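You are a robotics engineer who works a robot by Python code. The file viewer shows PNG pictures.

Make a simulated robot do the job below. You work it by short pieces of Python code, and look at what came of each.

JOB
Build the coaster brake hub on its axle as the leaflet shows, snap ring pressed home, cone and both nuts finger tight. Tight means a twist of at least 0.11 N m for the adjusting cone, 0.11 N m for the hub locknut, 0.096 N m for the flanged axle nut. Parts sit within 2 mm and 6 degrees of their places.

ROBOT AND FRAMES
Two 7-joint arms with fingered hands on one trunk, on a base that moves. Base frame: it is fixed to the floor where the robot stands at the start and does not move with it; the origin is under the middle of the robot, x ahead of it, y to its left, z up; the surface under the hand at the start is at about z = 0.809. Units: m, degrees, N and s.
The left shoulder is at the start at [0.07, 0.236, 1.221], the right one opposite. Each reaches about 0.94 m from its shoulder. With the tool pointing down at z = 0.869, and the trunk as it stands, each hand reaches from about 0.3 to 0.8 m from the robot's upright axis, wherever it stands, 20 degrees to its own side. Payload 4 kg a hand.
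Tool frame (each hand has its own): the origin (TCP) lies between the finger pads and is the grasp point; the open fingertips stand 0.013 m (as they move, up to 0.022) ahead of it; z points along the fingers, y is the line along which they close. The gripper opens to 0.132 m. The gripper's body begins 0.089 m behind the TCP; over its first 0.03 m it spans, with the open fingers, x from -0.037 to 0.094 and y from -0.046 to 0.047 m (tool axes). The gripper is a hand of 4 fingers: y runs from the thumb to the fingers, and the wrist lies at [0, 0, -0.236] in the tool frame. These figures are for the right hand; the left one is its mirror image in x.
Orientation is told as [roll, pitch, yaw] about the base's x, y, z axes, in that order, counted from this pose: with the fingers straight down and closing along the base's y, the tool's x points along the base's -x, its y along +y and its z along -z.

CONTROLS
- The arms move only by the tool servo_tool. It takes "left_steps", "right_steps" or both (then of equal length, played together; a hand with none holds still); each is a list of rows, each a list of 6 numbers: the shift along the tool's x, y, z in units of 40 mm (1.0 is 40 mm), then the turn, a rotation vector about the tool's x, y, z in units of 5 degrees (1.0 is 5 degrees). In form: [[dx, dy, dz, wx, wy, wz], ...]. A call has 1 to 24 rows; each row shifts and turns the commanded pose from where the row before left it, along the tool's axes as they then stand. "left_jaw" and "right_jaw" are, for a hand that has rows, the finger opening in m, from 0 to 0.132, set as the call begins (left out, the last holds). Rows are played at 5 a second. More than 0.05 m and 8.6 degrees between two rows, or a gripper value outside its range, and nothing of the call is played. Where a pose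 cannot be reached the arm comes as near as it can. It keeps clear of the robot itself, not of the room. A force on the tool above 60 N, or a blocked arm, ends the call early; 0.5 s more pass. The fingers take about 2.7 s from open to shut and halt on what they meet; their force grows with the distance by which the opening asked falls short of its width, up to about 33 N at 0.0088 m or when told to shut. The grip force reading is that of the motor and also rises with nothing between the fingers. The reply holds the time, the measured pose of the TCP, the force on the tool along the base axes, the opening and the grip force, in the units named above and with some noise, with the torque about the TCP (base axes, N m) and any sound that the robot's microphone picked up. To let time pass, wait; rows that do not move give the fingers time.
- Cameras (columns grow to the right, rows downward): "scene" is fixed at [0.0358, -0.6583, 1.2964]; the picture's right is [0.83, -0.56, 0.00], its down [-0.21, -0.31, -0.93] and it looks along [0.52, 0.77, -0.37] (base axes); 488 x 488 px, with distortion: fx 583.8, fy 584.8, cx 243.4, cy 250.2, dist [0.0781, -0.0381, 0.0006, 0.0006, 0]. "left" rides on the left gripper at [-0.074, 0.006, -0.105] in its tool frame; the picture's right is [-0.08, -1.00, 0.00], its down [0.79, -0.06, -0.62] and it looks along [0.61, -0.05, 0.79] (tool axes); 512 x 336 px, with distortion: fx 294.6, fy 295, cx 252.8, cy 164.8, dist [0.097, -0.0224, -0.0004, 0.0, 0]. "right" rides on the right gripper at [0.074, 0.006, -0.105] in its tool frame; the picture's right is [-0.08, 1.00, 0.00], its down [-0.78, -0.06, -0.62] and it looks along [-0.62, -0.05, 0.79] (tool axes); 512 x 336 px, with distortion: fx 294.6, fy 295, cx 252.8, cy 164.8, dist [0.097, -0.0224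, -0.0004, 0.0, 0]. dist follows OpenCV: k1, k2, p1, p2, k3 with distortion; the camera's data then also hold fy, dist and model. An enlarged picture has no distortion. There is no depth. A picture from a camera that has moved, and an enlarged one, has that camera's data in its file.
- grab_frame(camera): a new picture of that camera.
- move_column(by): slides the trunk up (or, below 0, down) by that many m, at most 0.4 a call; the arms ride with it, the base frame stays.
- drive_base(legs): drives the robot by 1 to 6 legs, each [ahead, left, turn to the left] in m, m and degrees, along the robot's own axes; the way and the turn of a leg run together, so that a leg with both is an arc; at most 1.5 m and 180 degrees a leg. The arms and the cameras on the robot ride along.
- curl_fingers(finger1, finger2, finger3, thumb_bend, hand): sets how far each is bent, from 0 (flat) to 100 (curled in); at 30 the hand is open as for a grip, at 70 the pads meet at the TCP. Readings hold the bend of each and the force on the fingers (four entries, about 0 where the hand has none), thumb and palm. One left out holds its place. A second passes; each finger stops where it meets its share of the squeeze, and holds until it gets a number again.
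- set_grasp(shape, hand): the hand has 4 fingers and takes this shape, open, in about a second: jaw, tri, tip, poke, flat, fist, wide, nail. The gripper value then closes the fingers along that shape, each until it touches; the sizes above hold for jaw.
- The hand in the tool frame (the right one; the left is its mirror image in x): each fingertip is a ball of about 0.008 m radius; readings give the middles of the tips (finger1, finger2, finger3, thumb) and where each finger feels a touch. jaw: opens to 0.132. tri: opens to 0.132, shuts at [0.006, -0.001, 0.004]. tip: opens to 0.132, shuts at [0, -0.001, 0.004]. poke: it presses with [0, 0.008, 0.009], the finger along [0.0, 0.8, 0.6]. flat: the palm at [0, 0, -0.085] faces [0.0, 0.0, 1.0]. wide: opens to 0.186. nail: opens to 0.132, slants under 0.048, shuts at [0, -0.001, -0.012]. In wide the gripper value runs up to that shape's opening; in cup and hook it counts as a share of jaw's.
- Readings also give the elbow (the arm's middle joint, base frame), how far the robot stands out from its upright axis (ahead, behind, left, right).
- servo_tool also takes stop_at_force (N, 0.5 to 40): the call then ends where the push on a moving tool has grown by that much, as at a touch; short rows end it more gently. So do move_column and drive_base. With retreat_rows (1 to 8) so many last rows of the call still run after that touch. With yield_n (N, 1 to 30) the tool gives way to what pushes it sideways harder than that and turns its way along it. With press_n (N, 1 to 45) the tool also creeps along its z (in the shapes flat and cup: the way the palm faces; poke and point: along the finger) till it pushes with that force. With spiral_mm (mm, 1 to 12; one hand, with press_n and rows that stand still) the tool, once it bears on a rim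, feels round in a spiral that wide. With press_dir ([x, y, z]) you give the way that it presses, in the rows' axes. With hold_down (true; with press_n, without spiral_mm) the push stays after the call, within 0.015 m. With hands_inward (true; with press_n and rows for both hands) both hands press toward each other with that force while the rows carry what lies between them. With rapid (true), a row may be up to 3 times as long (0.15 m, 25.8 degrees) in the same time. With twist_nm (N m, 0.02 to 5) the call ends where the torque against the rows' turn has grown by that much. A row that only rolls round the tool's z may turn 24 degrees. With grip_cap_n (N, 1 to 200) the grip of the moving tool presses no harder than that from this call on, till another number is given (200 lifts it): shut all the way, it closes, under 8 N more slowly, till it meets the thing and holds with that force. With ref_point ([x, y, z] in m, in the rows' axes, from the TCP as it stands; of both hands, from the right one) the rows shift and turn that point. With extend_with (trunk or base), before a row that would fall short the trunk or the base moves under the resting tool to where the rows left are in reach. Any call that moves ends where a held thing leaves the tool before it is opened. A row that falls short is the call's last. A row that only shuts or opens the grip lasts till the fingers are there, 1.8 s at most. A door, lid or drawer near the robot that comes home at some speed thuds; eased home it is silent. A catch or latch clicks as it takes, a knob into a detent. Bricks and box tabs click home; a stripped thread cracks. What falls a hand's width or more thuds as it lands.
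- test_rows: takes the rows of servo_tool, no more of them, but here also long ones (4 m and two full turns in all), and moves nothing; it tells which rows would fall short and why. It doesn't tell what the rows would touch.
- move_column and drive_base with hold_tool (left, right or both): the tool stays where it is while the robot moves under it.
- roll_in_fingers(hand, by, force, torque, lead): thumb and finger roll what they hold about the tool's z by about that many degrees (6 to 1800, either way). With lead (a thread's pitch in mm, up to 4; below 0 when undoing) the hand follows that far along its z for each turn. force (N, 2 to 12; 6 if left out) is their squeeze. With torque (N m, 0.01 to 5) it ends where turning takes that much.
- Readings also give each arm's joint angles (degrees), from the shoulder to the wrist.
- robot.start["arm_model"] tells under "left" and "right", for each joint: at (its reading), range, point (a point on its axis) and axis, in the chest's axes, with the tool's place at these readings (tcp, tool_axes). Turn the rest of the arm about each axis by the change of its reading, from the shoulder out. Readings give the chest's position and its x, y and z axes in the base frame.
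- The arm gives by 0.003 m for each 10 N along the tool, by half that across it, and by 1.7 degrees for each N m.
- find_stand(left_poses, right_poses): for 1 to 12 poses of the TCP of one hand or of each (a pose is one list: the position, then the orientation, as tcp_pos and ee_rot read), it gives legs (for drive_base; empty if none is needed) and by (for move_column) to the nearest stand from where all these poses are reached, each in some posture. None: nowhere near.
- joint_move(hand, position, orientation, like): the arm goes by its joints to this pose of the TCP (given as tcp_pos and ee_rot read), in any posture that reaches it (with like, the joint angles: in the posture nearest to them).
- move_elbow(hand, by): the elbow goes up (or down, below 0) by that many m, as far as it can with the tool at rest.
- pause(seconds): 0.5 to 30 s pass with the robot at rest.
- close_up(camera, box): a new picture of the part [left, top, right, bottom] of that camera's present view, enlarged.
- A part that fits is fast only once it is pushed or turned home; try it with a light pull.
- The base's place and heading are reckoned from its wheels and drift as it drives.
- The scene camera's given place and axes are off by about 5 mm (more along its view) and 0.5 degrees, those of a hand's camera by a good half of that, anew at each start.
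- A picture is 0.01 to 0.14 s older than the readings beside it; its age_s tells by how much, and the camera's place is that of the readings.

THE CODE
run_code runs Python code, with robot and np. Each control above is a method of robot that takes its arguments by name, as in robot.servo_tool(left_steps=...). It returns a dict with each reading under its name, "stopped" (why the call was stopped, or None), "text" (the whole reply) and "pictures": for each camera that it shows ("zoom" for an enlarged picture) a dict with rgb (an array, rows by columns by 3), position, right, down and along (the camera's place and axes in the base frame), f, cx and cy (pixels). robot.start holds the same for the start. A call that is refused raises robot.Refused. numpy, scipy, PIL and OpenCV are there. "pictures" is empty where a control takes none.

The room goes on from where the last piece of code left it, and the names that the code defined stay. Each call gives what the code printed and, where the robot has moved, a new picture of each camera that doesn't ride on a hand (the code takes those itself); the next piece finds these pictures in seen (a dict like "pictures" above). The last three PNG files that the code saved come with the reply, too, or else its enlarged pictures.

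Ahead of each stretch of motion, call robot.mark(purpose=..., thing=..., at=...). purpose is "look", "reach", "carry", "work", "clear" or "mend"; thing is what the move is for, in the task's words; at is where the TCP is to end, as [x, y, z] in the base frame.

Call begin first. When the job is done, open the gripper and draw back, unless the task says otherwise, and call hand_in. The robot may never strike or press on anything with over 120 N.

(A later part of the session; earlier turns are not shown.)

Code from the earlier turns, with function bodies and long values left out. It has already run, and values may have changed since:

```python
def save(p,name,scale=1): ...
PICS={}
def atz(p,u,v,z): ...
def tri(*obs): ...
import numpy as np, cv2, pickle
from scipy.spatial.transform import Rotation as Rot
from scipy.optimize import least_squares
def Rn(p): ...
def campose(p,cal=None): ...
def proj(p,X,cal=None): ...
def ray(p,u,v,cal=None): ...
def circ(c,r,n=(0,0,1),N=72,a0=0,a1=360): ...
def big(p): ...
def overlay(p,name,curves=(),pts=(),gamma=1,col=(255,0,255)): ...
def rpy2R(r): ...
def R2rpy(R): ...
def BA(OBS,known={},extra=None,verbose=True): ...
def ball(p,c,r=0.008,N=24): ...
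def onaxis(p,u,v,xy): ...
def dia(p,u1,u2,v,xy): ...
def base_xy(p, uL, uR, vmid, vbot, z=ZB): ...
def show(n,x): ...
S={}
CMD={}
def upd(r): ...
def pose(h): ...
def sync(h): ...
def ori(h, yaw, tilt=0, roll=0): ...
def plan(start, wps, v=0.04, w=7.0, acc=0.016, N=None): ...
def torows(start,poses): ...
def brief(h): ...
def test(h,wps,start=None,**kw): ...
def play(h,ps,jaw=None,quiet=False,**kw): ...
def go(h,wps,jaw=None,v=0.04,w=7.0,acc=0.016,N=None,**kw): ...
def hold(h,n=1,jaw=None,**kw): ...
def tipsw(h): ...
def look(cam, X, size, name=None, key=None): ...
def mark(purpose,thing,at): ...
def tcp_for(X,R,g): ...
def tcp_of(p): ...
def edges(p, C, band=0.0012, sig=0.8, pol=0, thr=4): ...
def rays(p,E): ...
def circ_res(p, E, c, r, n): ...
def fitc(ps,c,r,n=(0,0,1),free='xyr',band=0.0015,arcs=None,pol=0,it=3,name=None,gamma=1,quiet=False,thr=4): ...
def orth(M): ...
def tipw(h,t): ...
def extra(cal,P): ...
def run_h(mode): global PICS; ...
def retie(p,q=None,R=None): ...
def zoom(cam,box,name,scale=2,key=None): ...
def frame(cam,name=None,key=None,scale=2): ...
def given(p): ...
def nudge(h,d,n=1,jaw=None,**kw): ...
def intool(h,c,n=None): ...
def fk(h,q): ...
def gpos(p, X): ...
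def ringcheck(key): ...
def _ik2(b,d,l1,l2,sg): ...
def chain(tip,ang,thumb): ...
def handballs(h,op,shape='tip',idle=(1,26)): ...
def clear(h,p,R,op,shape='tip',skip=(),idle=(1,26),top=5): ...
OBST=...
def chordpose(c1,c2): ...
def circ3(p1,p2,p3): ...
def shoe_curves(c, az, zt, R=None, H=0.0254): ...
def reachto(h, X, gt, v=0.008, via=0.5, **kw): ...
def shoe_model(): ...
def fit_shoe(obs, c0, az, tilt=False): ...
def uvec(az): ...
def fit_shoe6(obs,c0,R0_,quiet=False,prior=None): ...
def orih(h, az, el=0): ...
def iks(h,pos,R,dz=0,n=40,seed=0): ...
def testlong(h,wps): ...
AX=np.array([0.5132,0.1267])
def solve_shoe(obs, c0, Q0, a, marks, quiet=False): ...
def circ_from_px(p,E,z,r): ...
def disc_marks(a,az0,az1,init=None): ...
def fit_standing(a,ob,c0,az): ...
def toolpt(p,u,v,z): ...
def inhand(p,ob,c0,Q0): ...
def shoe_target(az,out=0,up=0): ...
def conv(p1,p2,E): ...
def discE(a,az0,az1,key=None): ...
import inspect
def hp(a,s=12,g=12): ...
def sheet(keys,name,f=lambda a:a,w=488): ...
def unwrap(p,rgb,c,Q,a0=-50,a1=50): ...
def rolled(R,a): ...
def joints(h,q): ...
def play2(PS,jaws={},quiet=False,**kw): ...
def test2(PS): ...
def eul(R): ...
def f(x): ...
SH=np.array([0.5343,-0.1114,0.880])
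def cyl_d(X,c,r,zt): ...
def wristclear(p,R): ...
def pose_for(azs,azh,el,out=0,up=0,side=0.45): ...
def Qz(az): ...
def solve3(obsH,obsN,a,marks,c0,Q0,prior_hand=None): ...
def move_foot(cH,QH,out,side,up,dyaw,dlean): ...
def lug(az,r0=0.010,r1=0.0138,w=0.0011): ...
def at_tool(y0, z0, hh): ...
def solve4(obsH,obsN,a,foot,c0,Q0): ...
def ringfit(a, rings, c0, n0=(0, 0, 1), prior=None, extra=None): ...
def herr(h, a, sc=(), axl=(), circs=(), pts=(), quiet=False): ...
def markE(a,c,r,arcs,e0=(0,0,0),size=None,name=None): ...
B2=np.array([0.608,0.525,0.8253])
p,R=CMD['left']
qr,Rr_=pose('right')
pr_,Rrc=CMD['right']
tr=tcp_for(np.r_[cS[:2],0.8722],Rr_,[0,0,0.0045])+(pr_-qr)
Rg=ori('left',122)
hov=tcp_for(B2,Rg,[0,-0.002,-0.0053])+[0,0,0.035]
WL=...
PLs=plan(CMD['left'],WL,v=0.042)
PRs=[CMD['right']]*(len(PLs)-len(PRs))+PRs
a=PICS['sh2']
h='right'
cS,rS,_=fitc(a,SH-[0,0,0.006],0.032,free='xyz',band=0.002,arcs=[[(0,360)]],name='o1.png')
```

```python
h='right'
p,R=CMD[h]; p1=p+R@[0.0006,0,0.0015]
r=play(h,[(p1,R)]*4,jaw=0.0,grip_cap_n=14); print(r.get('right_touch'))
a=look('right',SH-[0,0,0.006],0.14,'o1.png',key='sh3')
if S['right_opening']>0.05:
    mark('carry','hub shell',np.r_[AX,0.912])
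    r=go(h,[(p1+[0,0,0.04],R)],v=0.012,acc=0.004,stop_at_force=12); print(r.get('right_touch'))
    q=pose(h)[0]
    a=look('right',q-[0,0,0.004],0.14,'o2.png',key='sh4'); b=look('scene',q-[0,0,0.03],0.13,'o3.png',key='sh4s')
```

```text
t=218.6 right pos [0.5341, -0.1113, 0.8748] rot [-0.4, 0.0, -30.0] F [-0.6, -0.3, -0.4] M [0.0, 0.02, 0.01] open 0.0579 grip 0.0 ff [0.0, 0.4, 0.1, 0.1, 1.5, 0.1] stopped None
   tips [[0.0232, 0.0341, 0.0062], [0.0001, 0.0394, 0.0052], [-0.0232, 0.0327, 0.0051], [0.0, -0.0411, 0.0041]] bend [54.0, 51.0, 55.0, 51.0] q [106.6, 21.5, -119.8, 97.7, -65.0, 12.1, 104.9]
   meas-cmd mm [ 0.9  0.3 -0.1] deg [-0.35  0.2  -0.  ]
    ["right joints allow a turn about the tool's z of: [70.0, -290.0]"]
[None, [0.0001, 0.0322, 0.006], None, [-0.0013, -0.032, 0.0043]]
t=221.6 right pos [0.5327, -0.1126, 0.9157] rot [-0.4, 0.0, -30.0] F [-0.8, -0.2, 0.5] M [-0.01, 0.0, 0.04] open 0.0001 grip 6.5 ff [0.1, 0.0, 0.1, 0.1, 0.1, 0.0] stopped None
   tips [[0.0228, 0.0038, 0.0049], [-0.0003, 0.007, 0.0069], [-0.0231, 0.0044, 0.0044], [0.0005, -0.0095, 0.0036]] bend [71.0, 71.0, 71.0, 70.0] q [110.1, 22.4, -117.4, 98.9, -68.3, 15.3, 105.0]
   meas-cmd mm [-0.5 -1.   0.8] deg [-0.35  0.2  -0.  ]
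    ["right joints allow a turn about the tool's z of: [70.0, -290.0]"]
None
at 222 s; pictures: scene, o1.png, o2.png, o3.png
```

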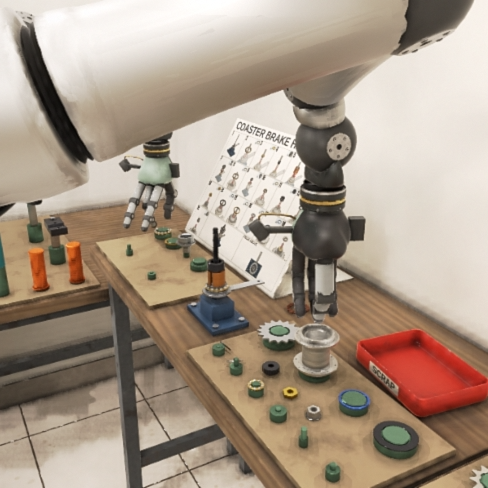

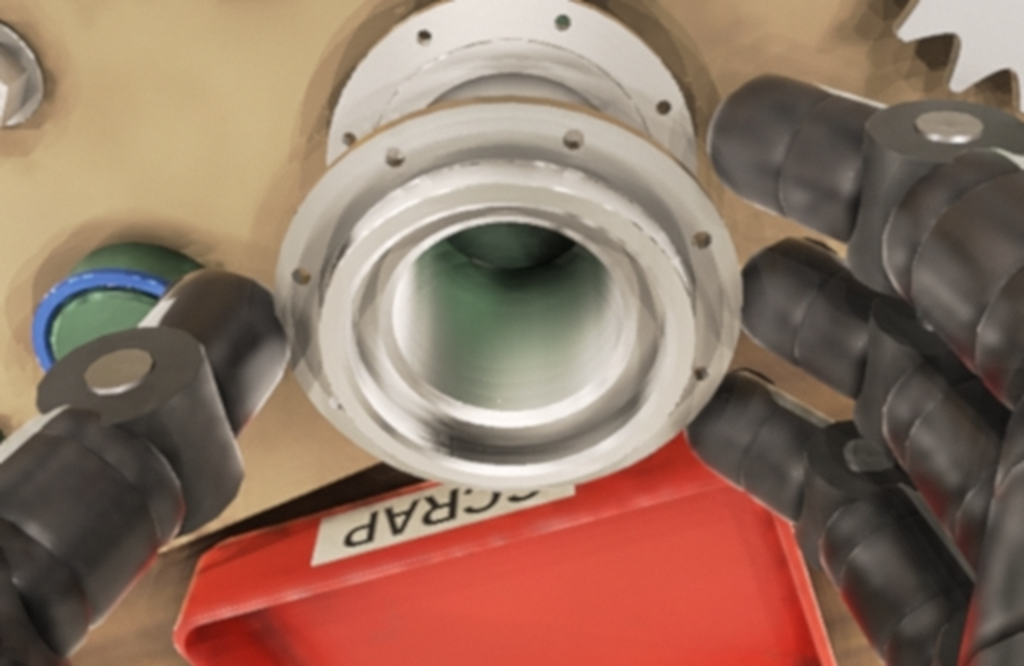

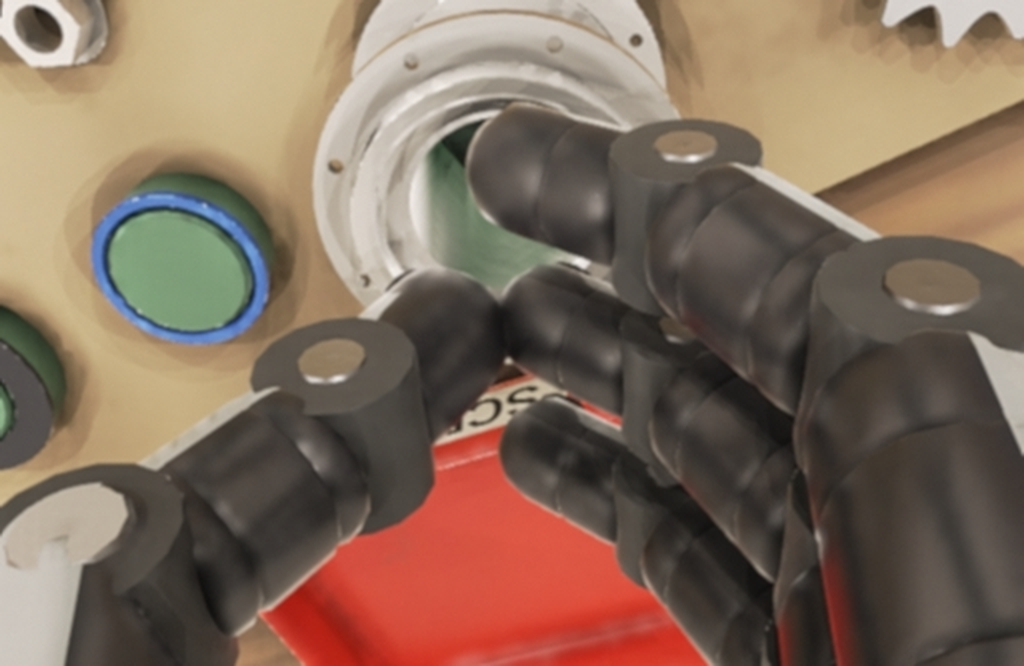

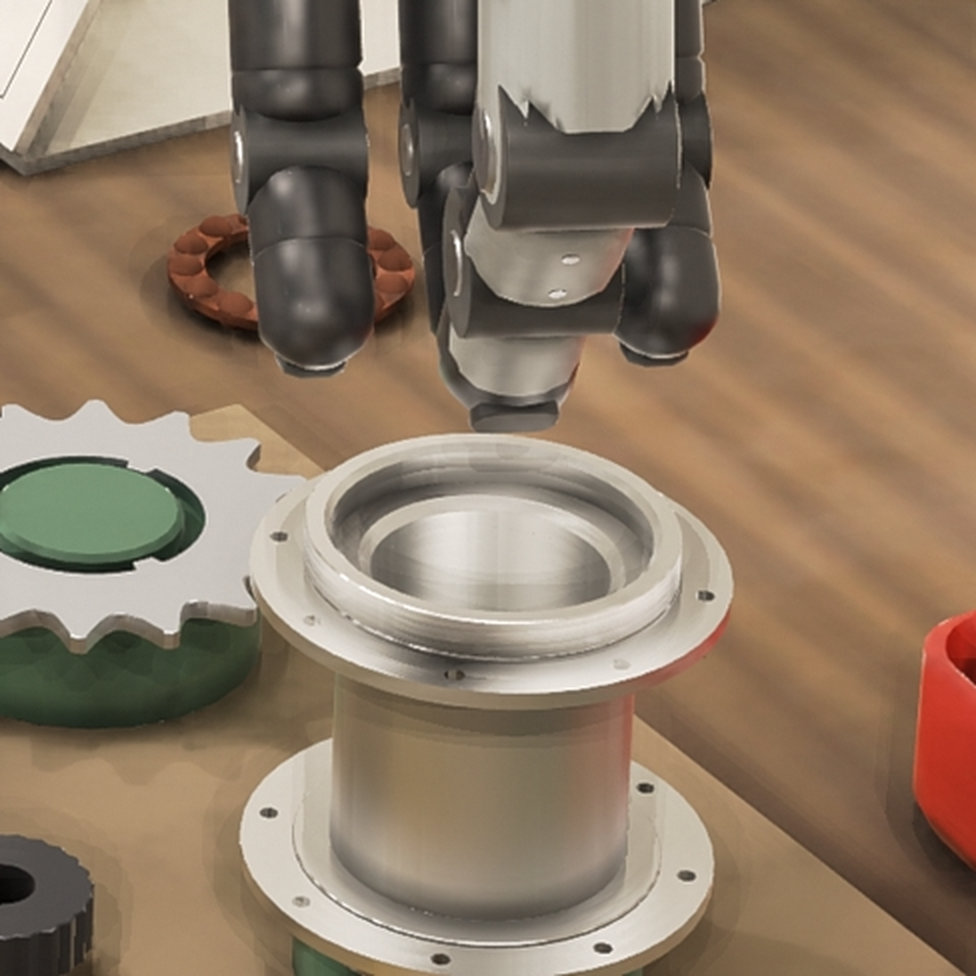

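```python
h='right'
def grip(h,cap,need=None,n=3,**kw):
    # shut and wait till thumb and fingers really press
    need=need or 0.6*cap
    r=hold(h,n,jaw=0.0,grip_cap_n=cap,**kw)
    for i in range(3):
        ff=S[h+'_finger forces']
        if ff[4]>=need and sum(ff[:3])>=need: break
        r=hold(h,3,**kw)
    print('touch',r.get(h+'_touch')); ff=S[h+'_finger forces']; return ff[4]>=need and sum(ff[:3])>=need
mark('mend','hub shell',p1)
p,R=CMD[h]
r=hold(h,1,jaw=0.080)
print(S['right_opening'])
if S['right_opening']>0.072:
    r=go(h,[(p1+[0,0,-0.001],R)],v=0.014,acc=0.007,stop_at_force=5)
    ok=grip(h,14)
    a=look('right',SH-[0,0,0.006],0.14,'o1.png',key='sh3'); b=look('scene',SH-[0,0,0.02],0.13,'o2.png',key='sh3s')
    print(ok)
```

```text
t=222.7 right pos [0.5327, -0.1127, 0.9158] rot [-0.4, 0.0, -30.0] F [0.6, -0.6, -0.4] M [0.01, -0.01, 0.0] open 0.0776 grip 0.0 ff [0.0, 0.1, 0.0, 0.1, 0.0, 0.0] stopped None
   tips [[0.0228, 0.0484, 0.0056], [0.0002, 0.048, 0.0037], [-0.0229, 0.0483, 0.005], [0.0, -0.05, 0.0032]] bend [46.0, 46.0, 46.0, 47.0] q [110.1, 22.4, -117.4, 98.9, -68.3, 15.3, 105.0]
   meas-cmd mm [-0.5 -1.1  0.9] deg [-0.35  0.2  -0.  ]
    ["right joints allow a turn about the tool's z of: [70.0, -290.0]"]
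0.0776
t=224.8 right pos [0.534, -0.112, 0.8736] rot [-0.5, 0.0, -30.0] F [0.0, -0.2, -0.2] M [0.01, 0.0, 0.01] open 0.0775 grip 0.1 ff [0.1, 0.1, 0.0, 0.0, 0.0, 0.1] stopped None
   tips [[0.0228, 0.0484, 0.0056], [0.0002, 0.048, 0.0037], [-0.0229, 0.0483, 0.005], [0.0, -0.05, 0.0032]] bend [46.0, 46.0, 46.0, 47.0] q [105.8, 21.5, -119.5, 97.4, -65.1, 11.5, 104.6]
   meas-cmd mm [ 0.8 -0.4 -0.3] deg [-0.43  0.25 -0.  ]
    ["right joints allow a turn about the tool's z of: [70.0, -290.0]"]
t=226.7 right pos [0.5343, -0.1115, 0.8741] rot [-0.4, 0.0, -30.0] F [0.3, 0.6, 0.1] M [-0.01, 0.01, 0.0] open 0.0553 grip 14.4 ff [1.3, 0.3, 0.7, 0.0, 1.3, 0.1] stopped None
   tips [[0.0226, 0.0282, 0.0057], [0.0006, 0.0374, 0.0048], [-0.0221, 0.0289, 0.0039], [0.0002, -0.0415, 0.0034]] bend [58.0, 52.0, 57.0, 51.0] q [105.8, 21.5, -119.5, 97.4, -65.1, 11.5, 104.6]
   meas-cmd mm [1.1 0.1 0.2] deg [-0.35  0.2  -0.  ]
    ["right joints allow a turn about the tool's z of: [70.0, -290.0]"]
t=227.5 right pos [0.5325, -0.1147, 0.8721] rot [-0.9, 0.1, -30.1] F [-1.6, -3.0, -0.9] M [-0.12, 0.1, -0.03] open 0.0489 grip 14.5 ff [3.2, 3.1, 3.7, 0.0, 12.6, 0.0] stopped None
   tips [[0.0228, 0.0244, 0.0052], [-0.0003, 0.0331, 0.0055], [-0.0224, 0.025, 0.0055], [0.0005, -0.0383, 0.0031]] bend [61.0, 55.0, 60.0, 52.0] q [105.7, 21.4, -119.7, 97.3, -65.3, 11.5, 104.6]
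   meas-cmd mm [-0.7 -3.1 -1.8] deg [-0.73  0.54 -0.1 ]
    ["right joints allow a turn about the tool's z of: [70.0, -290.0]"]
touch [[0.0199, 0.023, -0.0031], [0.0009, 0.0311, -0.0028], [-0.0216, 0.0245, -0.003], [-0.0005, -0.031, 0.0011]]
True
at 228 s; pictures: scene, o1.png, o2.png
```

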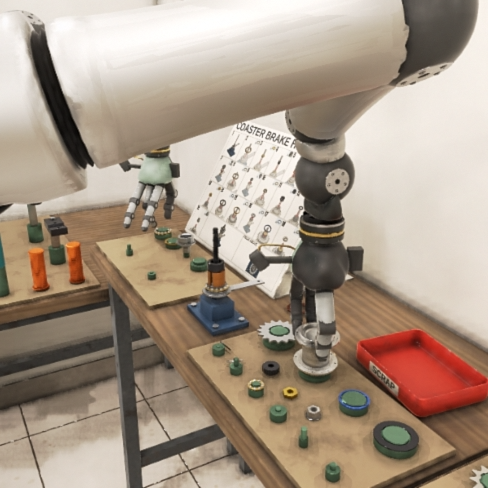

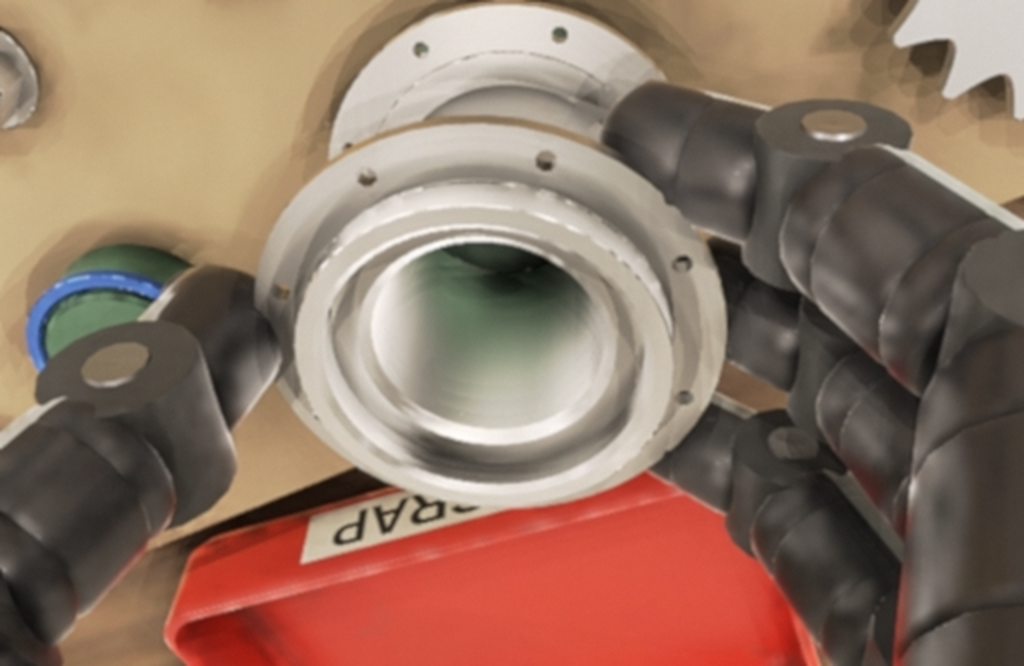

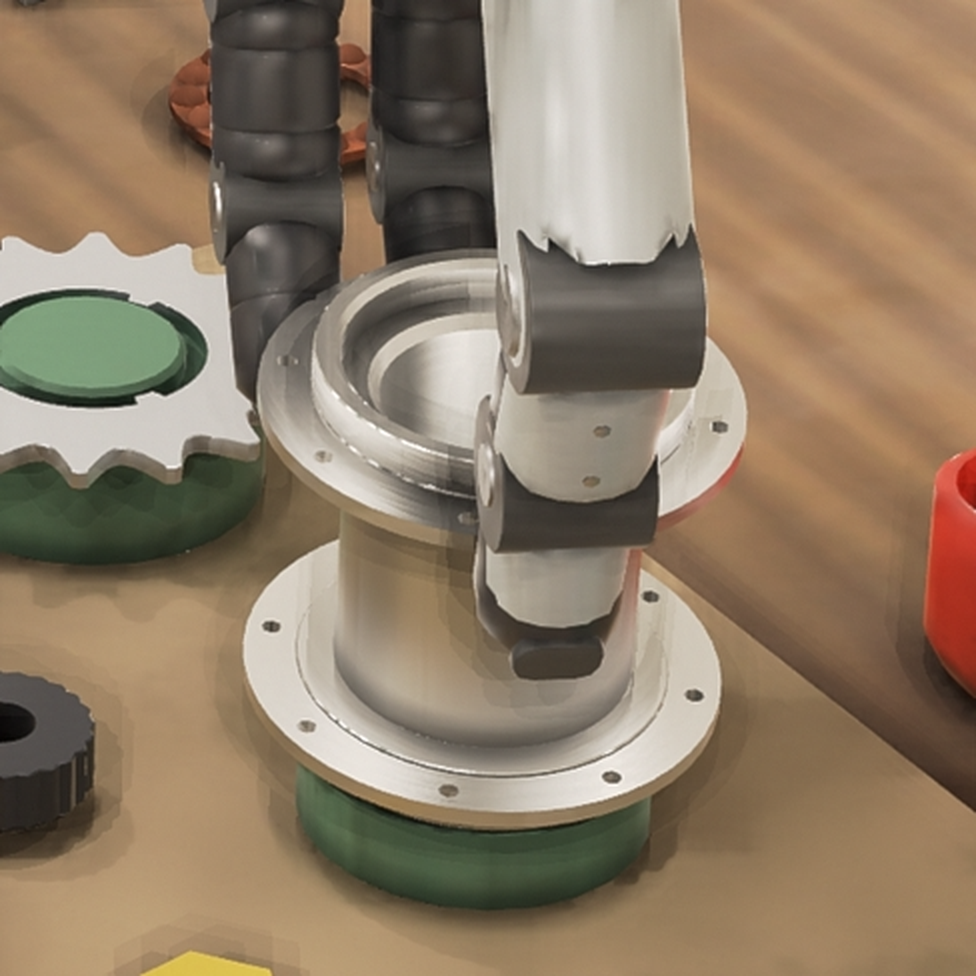

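```python
def shellfit(h,key,c0=None,n0=(0,0,1),sc=True,band=0.003,az_c=150):
    q,R=pose(h); c0=q+R@[0,0,-0.001] if c0 is None else c0
    a=look(h,c0-np.array(n0)*0.008,0.135,None,key=key)
    c,r_,n=fitc(a,c0,0.032,n=n0,free='xyzn',band=band,arcs=[[(az_c-65,az_c+65),(az_c+110,az_c+250)]],it=4,name='o1.png')
    return a,c,n
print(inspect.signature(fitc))
try:
    a,cS,nS=shellfit('right','sh5',c0=np.array([0.5325,-0.1165,0.875]),n0=(-0.03,-0.05,1))
    print(intool('right',cS,nS))
except Exception as ex: print('ERR',ex)
```

```text
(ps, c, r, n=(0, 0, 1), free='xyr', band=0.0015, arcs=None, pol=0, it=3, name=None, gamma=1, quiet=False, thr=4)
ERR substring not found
at 228 s; pictures: 717_zoom.png
```

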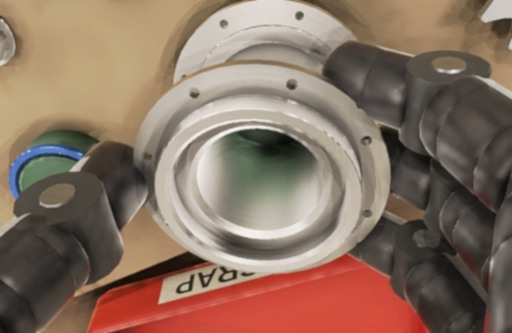

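```python
def circw(c,r,n,a0,a1,N=30):
    n=np.array(n,float); n/=np.linalg.norm(n); u=np.array([1.,0,0])-n*n[0]; u/=np.linalg.norm(u); v=np.cross(n,u)
    A=np.radians(np.linspace(a0,a1,N)); return np.array(c)+r*(np.outer(np.cos(A),u)+np.outer(np.sin(A),v))
def multifit(rings,c0,n0=(0,0,1),bands=(0.003,0.0015,0.0007),names={},tiltprior=0.3,gamma=1,thr=4):
    c=np.array(c0,float); n=np.array(n0,float); n/=np.linalg.norm(n)
    for bd in bands:
        E=[]
        for p,r,d,arcs in rings:
            px=[edges(p,circw(c-n*d,r,n,a0,a1),bd,thr=thr)[0] for a0,a1 in arcs]; px=[x for x in px if len(x)]
            E.append(np.vstack(px) if px else np.zeros((0,2)))
        def up(x):
            m=n+np.array([x[3],x[4],0]); return c+x[:3]/1000,m/np.linalg.norm(m)
        def f(x):
            cc,m=up(x); return np.concatenate([circ_res(p,e,cc-m*d,r,m)*1000 for (p,r,d,_),e in zip(rings,E) if len(e)]+[(m-np.array(n0)/np.linalg.norm(n0))[:2]*tiltprior,x[:3]*0.003])
        s=least_squares(f,np.zeros(5),loss='cauchy',f_scale=max(0.1,bd*100)); c,n=up(s.x)
    print('centre',c.round(4),'n',n.round(3),'tilt %.1f'%np.degrees(np.arccos(n[2])),'pts',[len(e) for e in E],'med',np.median(np.abs(s.fun)).round(2))
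    for nm,p in names.items():
        overlay(p,nm,[circw(c-n*d,r,n,0,360,72) for pp,r,d,_ in rings if pp is p],gamma=gamma)
    return c,n
a=PICS['sh3']; b=PICS['sh3s']
c0=atz(a,489,335,0.875)
cS,nS=multifit([(a,0.032,0,[(100,210),(260,400)]),(a,0.032,0.0445,[(130,200)])],c0,(-0.02,-0.05,1),names={'o1.png':a})
print(intool('right',cS,nS))
cS2,nS2=multifit([(b,0.032,0,[(130,215),(280,340)]),(b,0.032,0.0445,[(130,340)])],cS,nS,names={'o2.png':b})
```

```text
centre [ 0.5334 -0.1154  0.8752] n [-0.043 -0.065  0.997] tilt 4.5 pts [59, 30] med 0.06
(array([-0.0011, -0.0002, -0.0031]), array([ 0.0064, -0.0932, -0.9956]))
centre [ 0.536  -0.1111  0.8739] n [-0.051 -0.089  0.995] tilt 5.9 pts [56, 30] med 0.13
at 228 s; pictures: o1.png, o2.png
```

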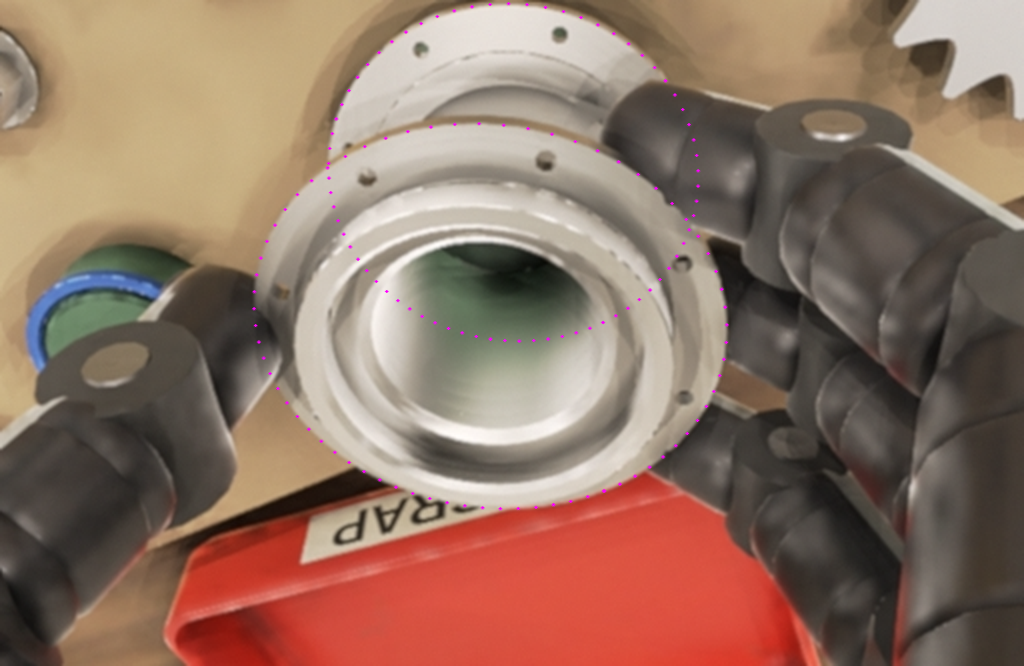

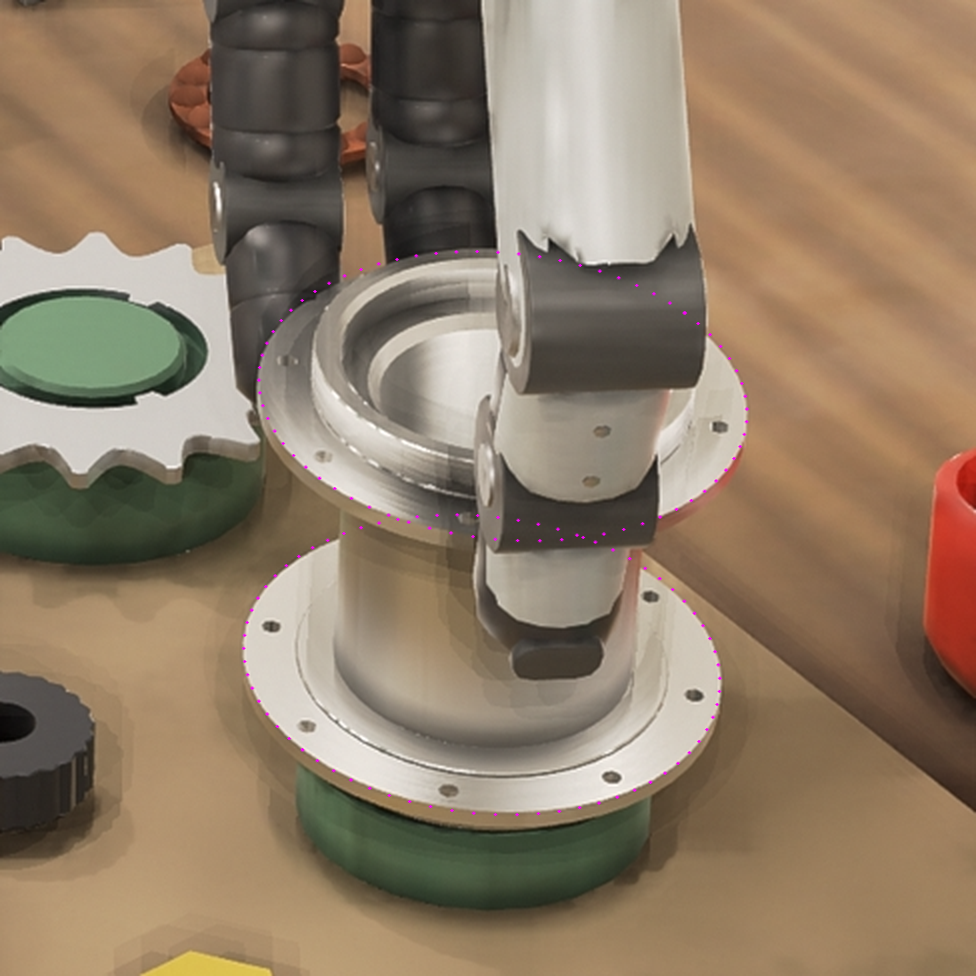

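```python
h='right'
pc,Rc=CMD[h]; q,R=pose(h)
piv=cS-nS*0.040+(pc-q)*0.5
ax=np.cross(nS,[0,0,1]); ax/=np.linalg.norm(ax)
ps=[]
for k in (0.25,0.5,0.75,1,1,1):
    dR=Rot.from_rotvec(ax*np.radians(7.0)*k).as_matrix(); ps.append((piv+dR@(pc-piv)+(q-pc)*0.6*k+[0,0,0.002*k],dR@Rc))
r=play(h,ps); print(r.get('right_touch'),r.get('right_mean force'))
q,R=pose(h)
a=look('right',q+[0,0,-0.005],0.14,None,key='sh6'); b=look('scene',SH-[0,0,0.02],0.13,None,key='sh6s')
cS,nS=multifit([(a,0.032,0,[(100,210),(260,400)]),(a,0.032,0.0445,[(130,200)])],q+R@[-0.001,0,-0.004],R@[0.006,-0.11,-1],names={'o1.png':a})
print(intool('right',cS,nS))
cS2,nS2=multifit([(b,0.032,0,[(130,215),(280,340)]),(b,0.032,0.0445,[(130,340)])],cS,nS,names={'o2.png':b})
```

```text
t=228.9 right pos [0.534, -0.1112, 0.8725] rot [-7.5, 0.7, -30.2] F [-2.4, -2.7, 0.0] M [-0.12, 0.03, 0.0] open 0.0479 grip 14.4 ff [2.8, 3.2, 3.4, 0.0, 12.0, 0.0] stopped None
   tips [[0.023, 0.0232, 0.0039], [0.0001, 0.0316, 0.0047], [-0.0224, 0.025, 0.0055], [0.0005, -0.0383, 0.0031]] bend [61.0, 55.0, 60.0, 52.0] q [105.4, 14.6, -120.9, 89.9, -70.4, 17.2, 102.9]
   meas-cmd mm [-1.3 -1.6 -2.2] deg [-0.31  0.49 -0.17]
    ["right joints allow a turn about the tool's z of: [70.0, -290.0]"]
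[[0.0205, 0.0246, -0.0042], [0.0005, 0.032, -0.0046], [-0.0215, 0.0251, -0.0044], [-0.0013, -0.031, 0.0021]] [-2.04, -3.32, 0.36]
centre [ 0.5354 -0.1113  0.876 ] n [0.015 0.014 1.   ] tilt 1.2 pts [57, 30] med 0.05
(array([-0.0012,  0.0002, -0.0036]), array([ 0.0062, -0.1107, -0.9938]))
centre [ 0.5387 -0.1074  0.8754] n [ 0.006 -0.011  1.   ] tilt 0.7 pts [56, 29] med 0.08
at 229 s; pictures: scene, o1.png, o2.png
```

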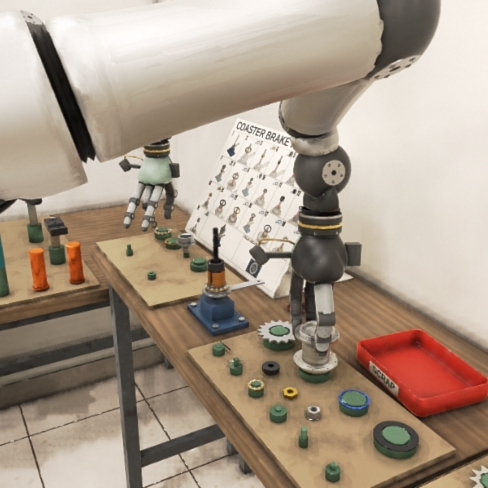

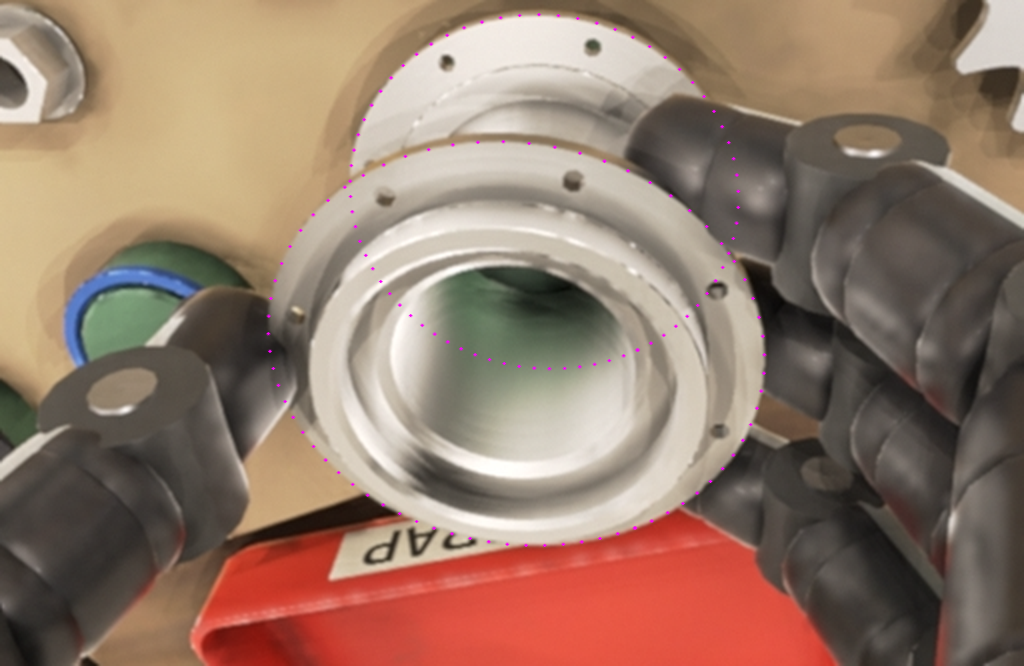

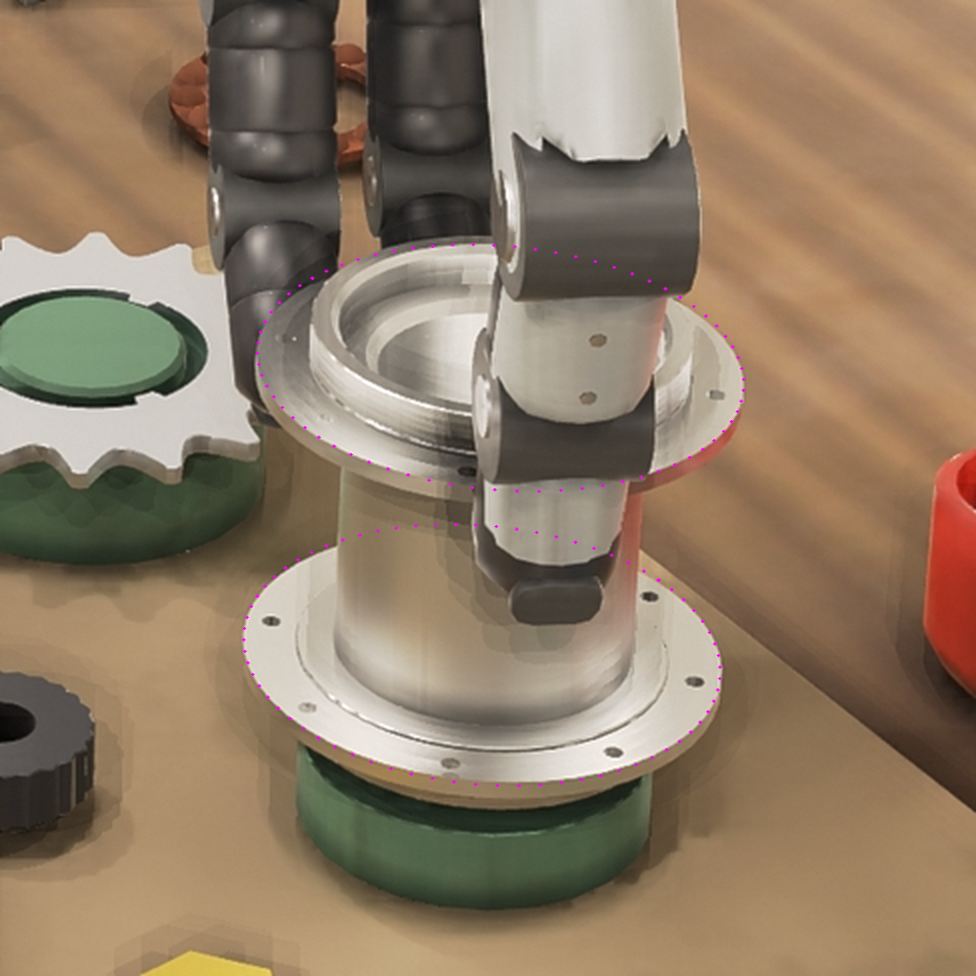

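```python
h='right'
pc,Rc=CMD[h]
mark('carry','hub shell',np.r_[AX,0.912])
p1=pc+[-0.0013,-0.002,0.001]
r=go(h,[(p1,Rc,0.001),(p1+[0,0,0.034],Rc)],v=0.007,acc=0.003,yield_n=2.0); print(r.get('right_touch'))
q,R=pose(h)
a=look('right',q+[0,0,-0.005],0.14,None,key='sh7'); b=look('scene',q-[0,0,0.025],0.13,None,key='sh7s')
cS,nS=multifit([(a,0.032,0,[(100,210),(260,400)]),(a,0.032,0.0445,[(130,200)])],q+R@[-0.001,0,-0.004],R@[0.006,-0.12,-1],names={'o1.png':a})
print(intool('right',cS,nS))
cS2,nS2=multifit([(b,0.032,0,[(130,215),(280,340)]),(b,0.032,0.0445,[(130,340)])],cS,nS,names={'o2.png':b})
```

```text
t=230.6 right pos [0.535, -0.1117, 0.9097] rot [-7.1, 0.7, -30.1] F [-0.5, -0.3, -2.2] M [-0.04, 0.03, -0.01] open 0.0428 grip 14.4 ff [3.8, 5.2, 4.6, 0.1, 11.8, 0.0] stopped None
   tips [[0.023, 0.02, 0.0056], [0.0001, 0.0316, 0.0047], [-0.0232, 0.0223, 0.0052], [0.0006, -0.033, 0.0031]] bend [63.0, 55.0, 61.0, 55.0] q [108.8, 16.0, -118.8, 91.8, -73.0, 19.4, 102.8]
   meas-cmd mm [0. 0. 0.] deg [0. 0. 0.]
    ["right joints allow a turn about the tool's z of: [70.0, -290.0]"]
[[0.0202, 0.0275, -0.0088], [-0.0001, 0.0272, 0.0053], [-0.0203, 0.0273, -0.0071], [-0.0016, -0.0268, 0.0022]]
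centre [ 0.5385 -0.1113  0.9107] n [0.042 0.047 0.998] tilt 3.6 pts [38, 11] med 0.15
(array([-0.0028,  0.0019, -0.0013]), array([-0.0004, -0.0623, -0.9981]))
centre [ 0.5282 -0.1195  0.9191] n [ 0.07  -0.05   0.996] tilt 4.9 pts [30, 5] med 0.05
at 231 s; pictures: scene, o1.png, o2.png
```

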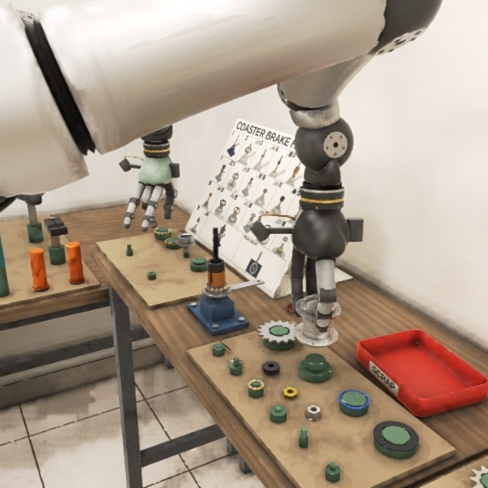

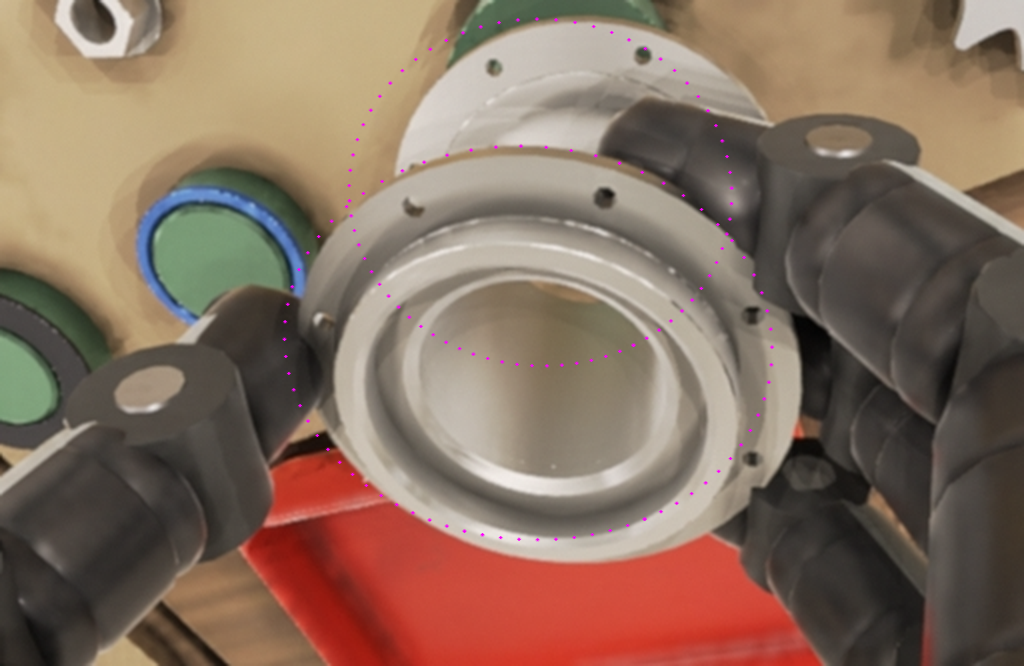

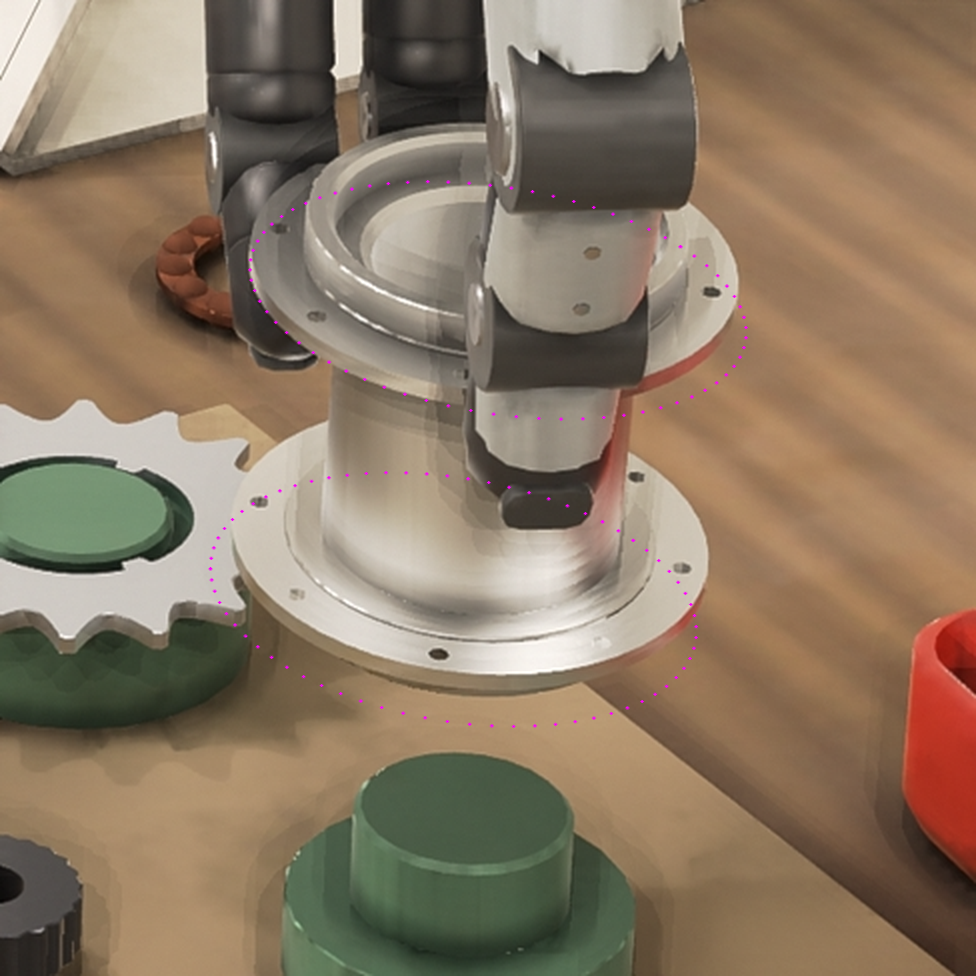

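```python
a=PICS['sh7'];b=PICS['sh7s']; q,R=pose('right')
rings=[(a,[(300,318),(510,152),(650,180),(801,385),(585,562),(385,510),(700,535)],0.032,0.0),(a,[(397,165),(440,80),(590,22),(700,55),(765,118)],0.032,0.0445)]
cS,nS,_=ringfit(a,rings,q+R@[0,0.004,-0.006],R@[0,-0.2,-1],prior=0.1)
cS,nS=multifit([(a,0.032,0,[(100,210),(260,400)]),(a,0.032,0.0445,[(110,200)])],cS,nS,bands=(0.001,0.0006),names={'o1.png':a})
gS,mS=intool('right',cS,nS); print(gS,mS)
c2,n2,_=ringfit(b,[(b,[(250,255),(739,275),(400,378),(680,365),(300,335)],0.032,0.0),(b,[(232,532),(708,555),(470,675),(300,628),(640,650),(300,432)],0.032,0.0445)],cS,nS,prior=0.1)
cS2,nS2=multifit([(b,0.032,0,[(130,215),(280,340)]),(b,0.032,0.0445,[(100,360)])],c2,n2,bands=(0.001,0.0006),names={'o2.png':b})
print(intool('right',cS2,nS2))
```

```text
centre [ 0.5386 -0.1084  0.9158] n [-0.034 -0.059  0.998] r,d [(32.0, 0.0), (32.0, 44.5)] res 1.56
centre [ 0.5386 -0.1086  0.916 ] n [-0.027 -0.065  0.997] tilt 4.1 pts [58, 29] med 0.06
[-0.0015  0.0037 -0.0069] [ 0.0031 -0.1932 -0.9812]
centre [ 0.539  -0.1065  0.9155] n [-0.04  -0.088  0.995] r,d [(32.0, 0.0), (32.0, 44.5)] res 0.66
centre [ 0.5411 -0.1042  0.9141] n [-0.034 -0.087  0.996] tilt 5.4 pts [57, 26] med 0.07
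(array([-0.0015,  0.0089, -0.0056]), array([-0.0019, -0.2146, -0.9767]))
at 231 s; pictures: o1.png, o2.png
```

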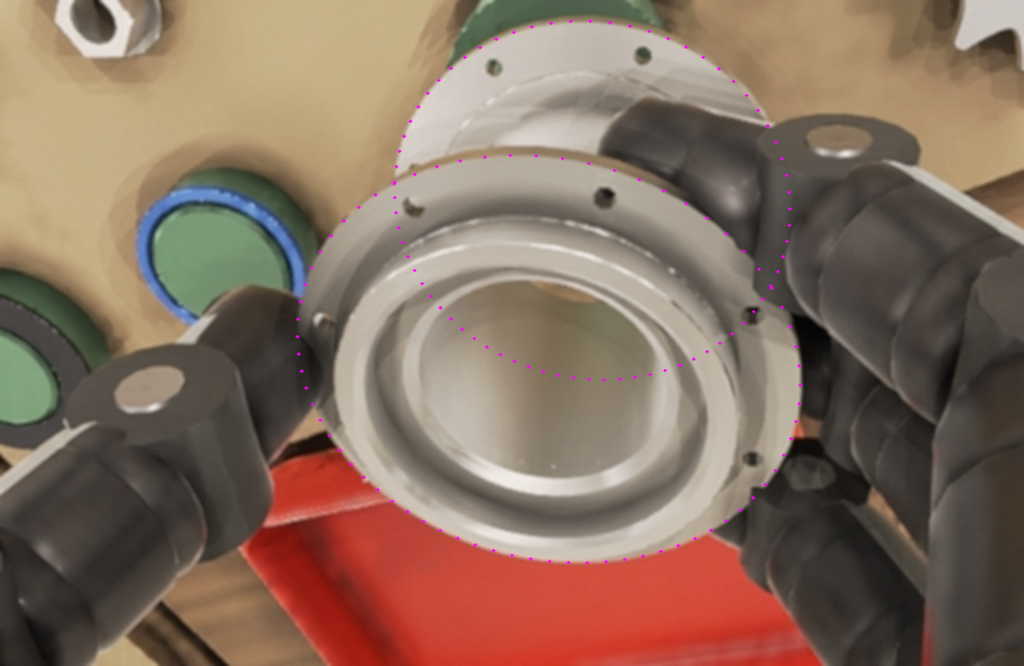

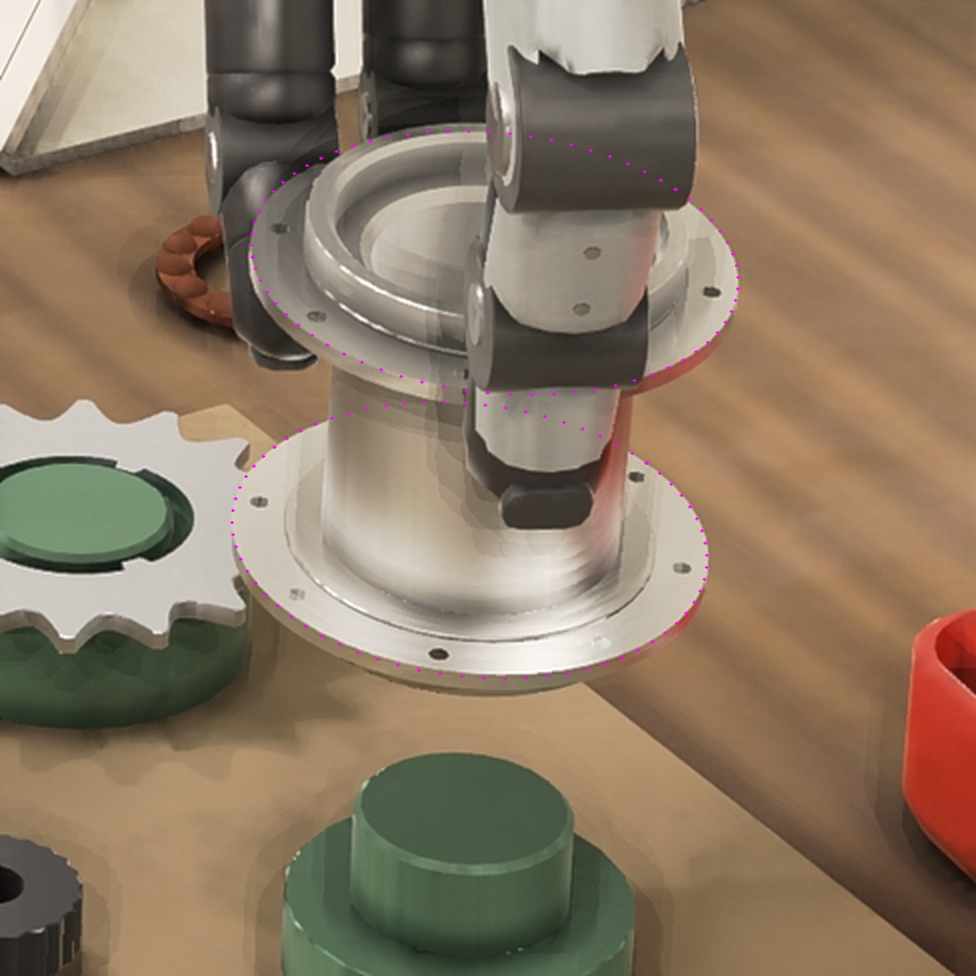

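```python
h='right'
a0=PICS['sh2'];b0=PICS['sh2s']
_,nb1=multifit([(a0,0.032,0,[(100,210),(260,400)]),(a0,0.032,0.0445,[(110,200)])],np.array([0.5348,-0.1126,0.8755]),bands=(0.001,0.0006))
_,nb2=multifit([(b0,0.032,0,[(130,215),(280,340)]),(b0,0.032,0.0445,[(100,360)])],np.array([0.5343,-0.1118,0.874]),bands=(0.001,0.0006))
q,R=pose(h)
nn=((nS-nb1)+(nS2-nb2))/2+[0,0,1]; nn/=np.linalg.norm(nn); print(nS-nb1,nS2-nb2,nn)
mS=R.T@nn
def level_for(R0,m):
    n=R0@m; ax=np.cross(n,[0,0,1]); s=np.linalg.norm(ax)
    return Rot.from_rotvec(ax/s*np.arcsin(s)).as_matrix()@R0
Rs=level_for(CMD[h][1],mS)
def sh_at(xy,z): return tcp_for(np.r_[xy,z],Rs,gS)
W=[(sh_at([0.536,-0.095],0.985),Rs,0.03),(sh_at([0.520,0.06],1.045),Rs,0.04),(sh_at(AX,1.042),Rs,0.010),(sh_at(AX,0.972),Rs)]
ps=plan(CMD[h],W,v=0.025,acc=0.008); print(len(ps))
for p_,R_ in ps:
    bot=p_+R_@(gS-mS*0.052); print((bot*1000).round(0),round(np.linalg.norm(bot[:2]-AX)*1000),end=' | ')
test(h,W,v=0.025)
```

```text
centre [ 0.5348 -0.1127  0.8753] n [-0.006  0.001  1.   ] tilt 0.3 pts [57, 30] med 0.06
centre [ 0.5363 -0.1093  0.8721] n [-0.003 -0.002  1.   ] tilt 0.2 pts [60, 9] med 0.04
[-0.0219 -0.0664 -0.0025] [-0.0312 -0.0851 -0.0044] [-0.0266 -0.0758  0.9968]
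19
[ 540. -104.  871.] 232 | [ 539. -102.  886.] 230 | [538. -99. 907.] 227 | [536. -89. 928.] 217 | [534. -71. 942.] 199 | [531. -49. 951.] 177 | [529. -27. 959.] 155 | [527.  -5. 968.] 132 | [524.  17. 976.] 110 | [522.  39. 984.] 88 | [520.  63. 990.] 65 | [517.  86. 992.] 41 | [515. 107. 991.] 19 | [514. 122. 989.] 5 | [513. 127. 977.] 0 | [513. 127. 958.] 0 | [513. 127. 938.] 0 | [513. 127. 926.] 0 | [513. 127. 920.] 0 | right hand would fall short: row 12, 13 (row 12: the arm would meet the robot's body; short by 0.025 m and 0.0 degrees; no clear posture reaches the last pose from here; it does with the base 0.1 m ahead and 0.0 to the left; it does with the tool turned by [14.0, 4.0, -2.0] degrees about the base axes; with extend_with the robot looks for a place from which the rows are in reach)
right fingertips at the last pose, as now bent (base frame): [[0.498, 0.151, 0.957], [0.524, 0.149, 0.955], [0.539, 0.129, 0.957], [0.492, 0.095, 0.97]]
at 231 s; pictures: scene
```

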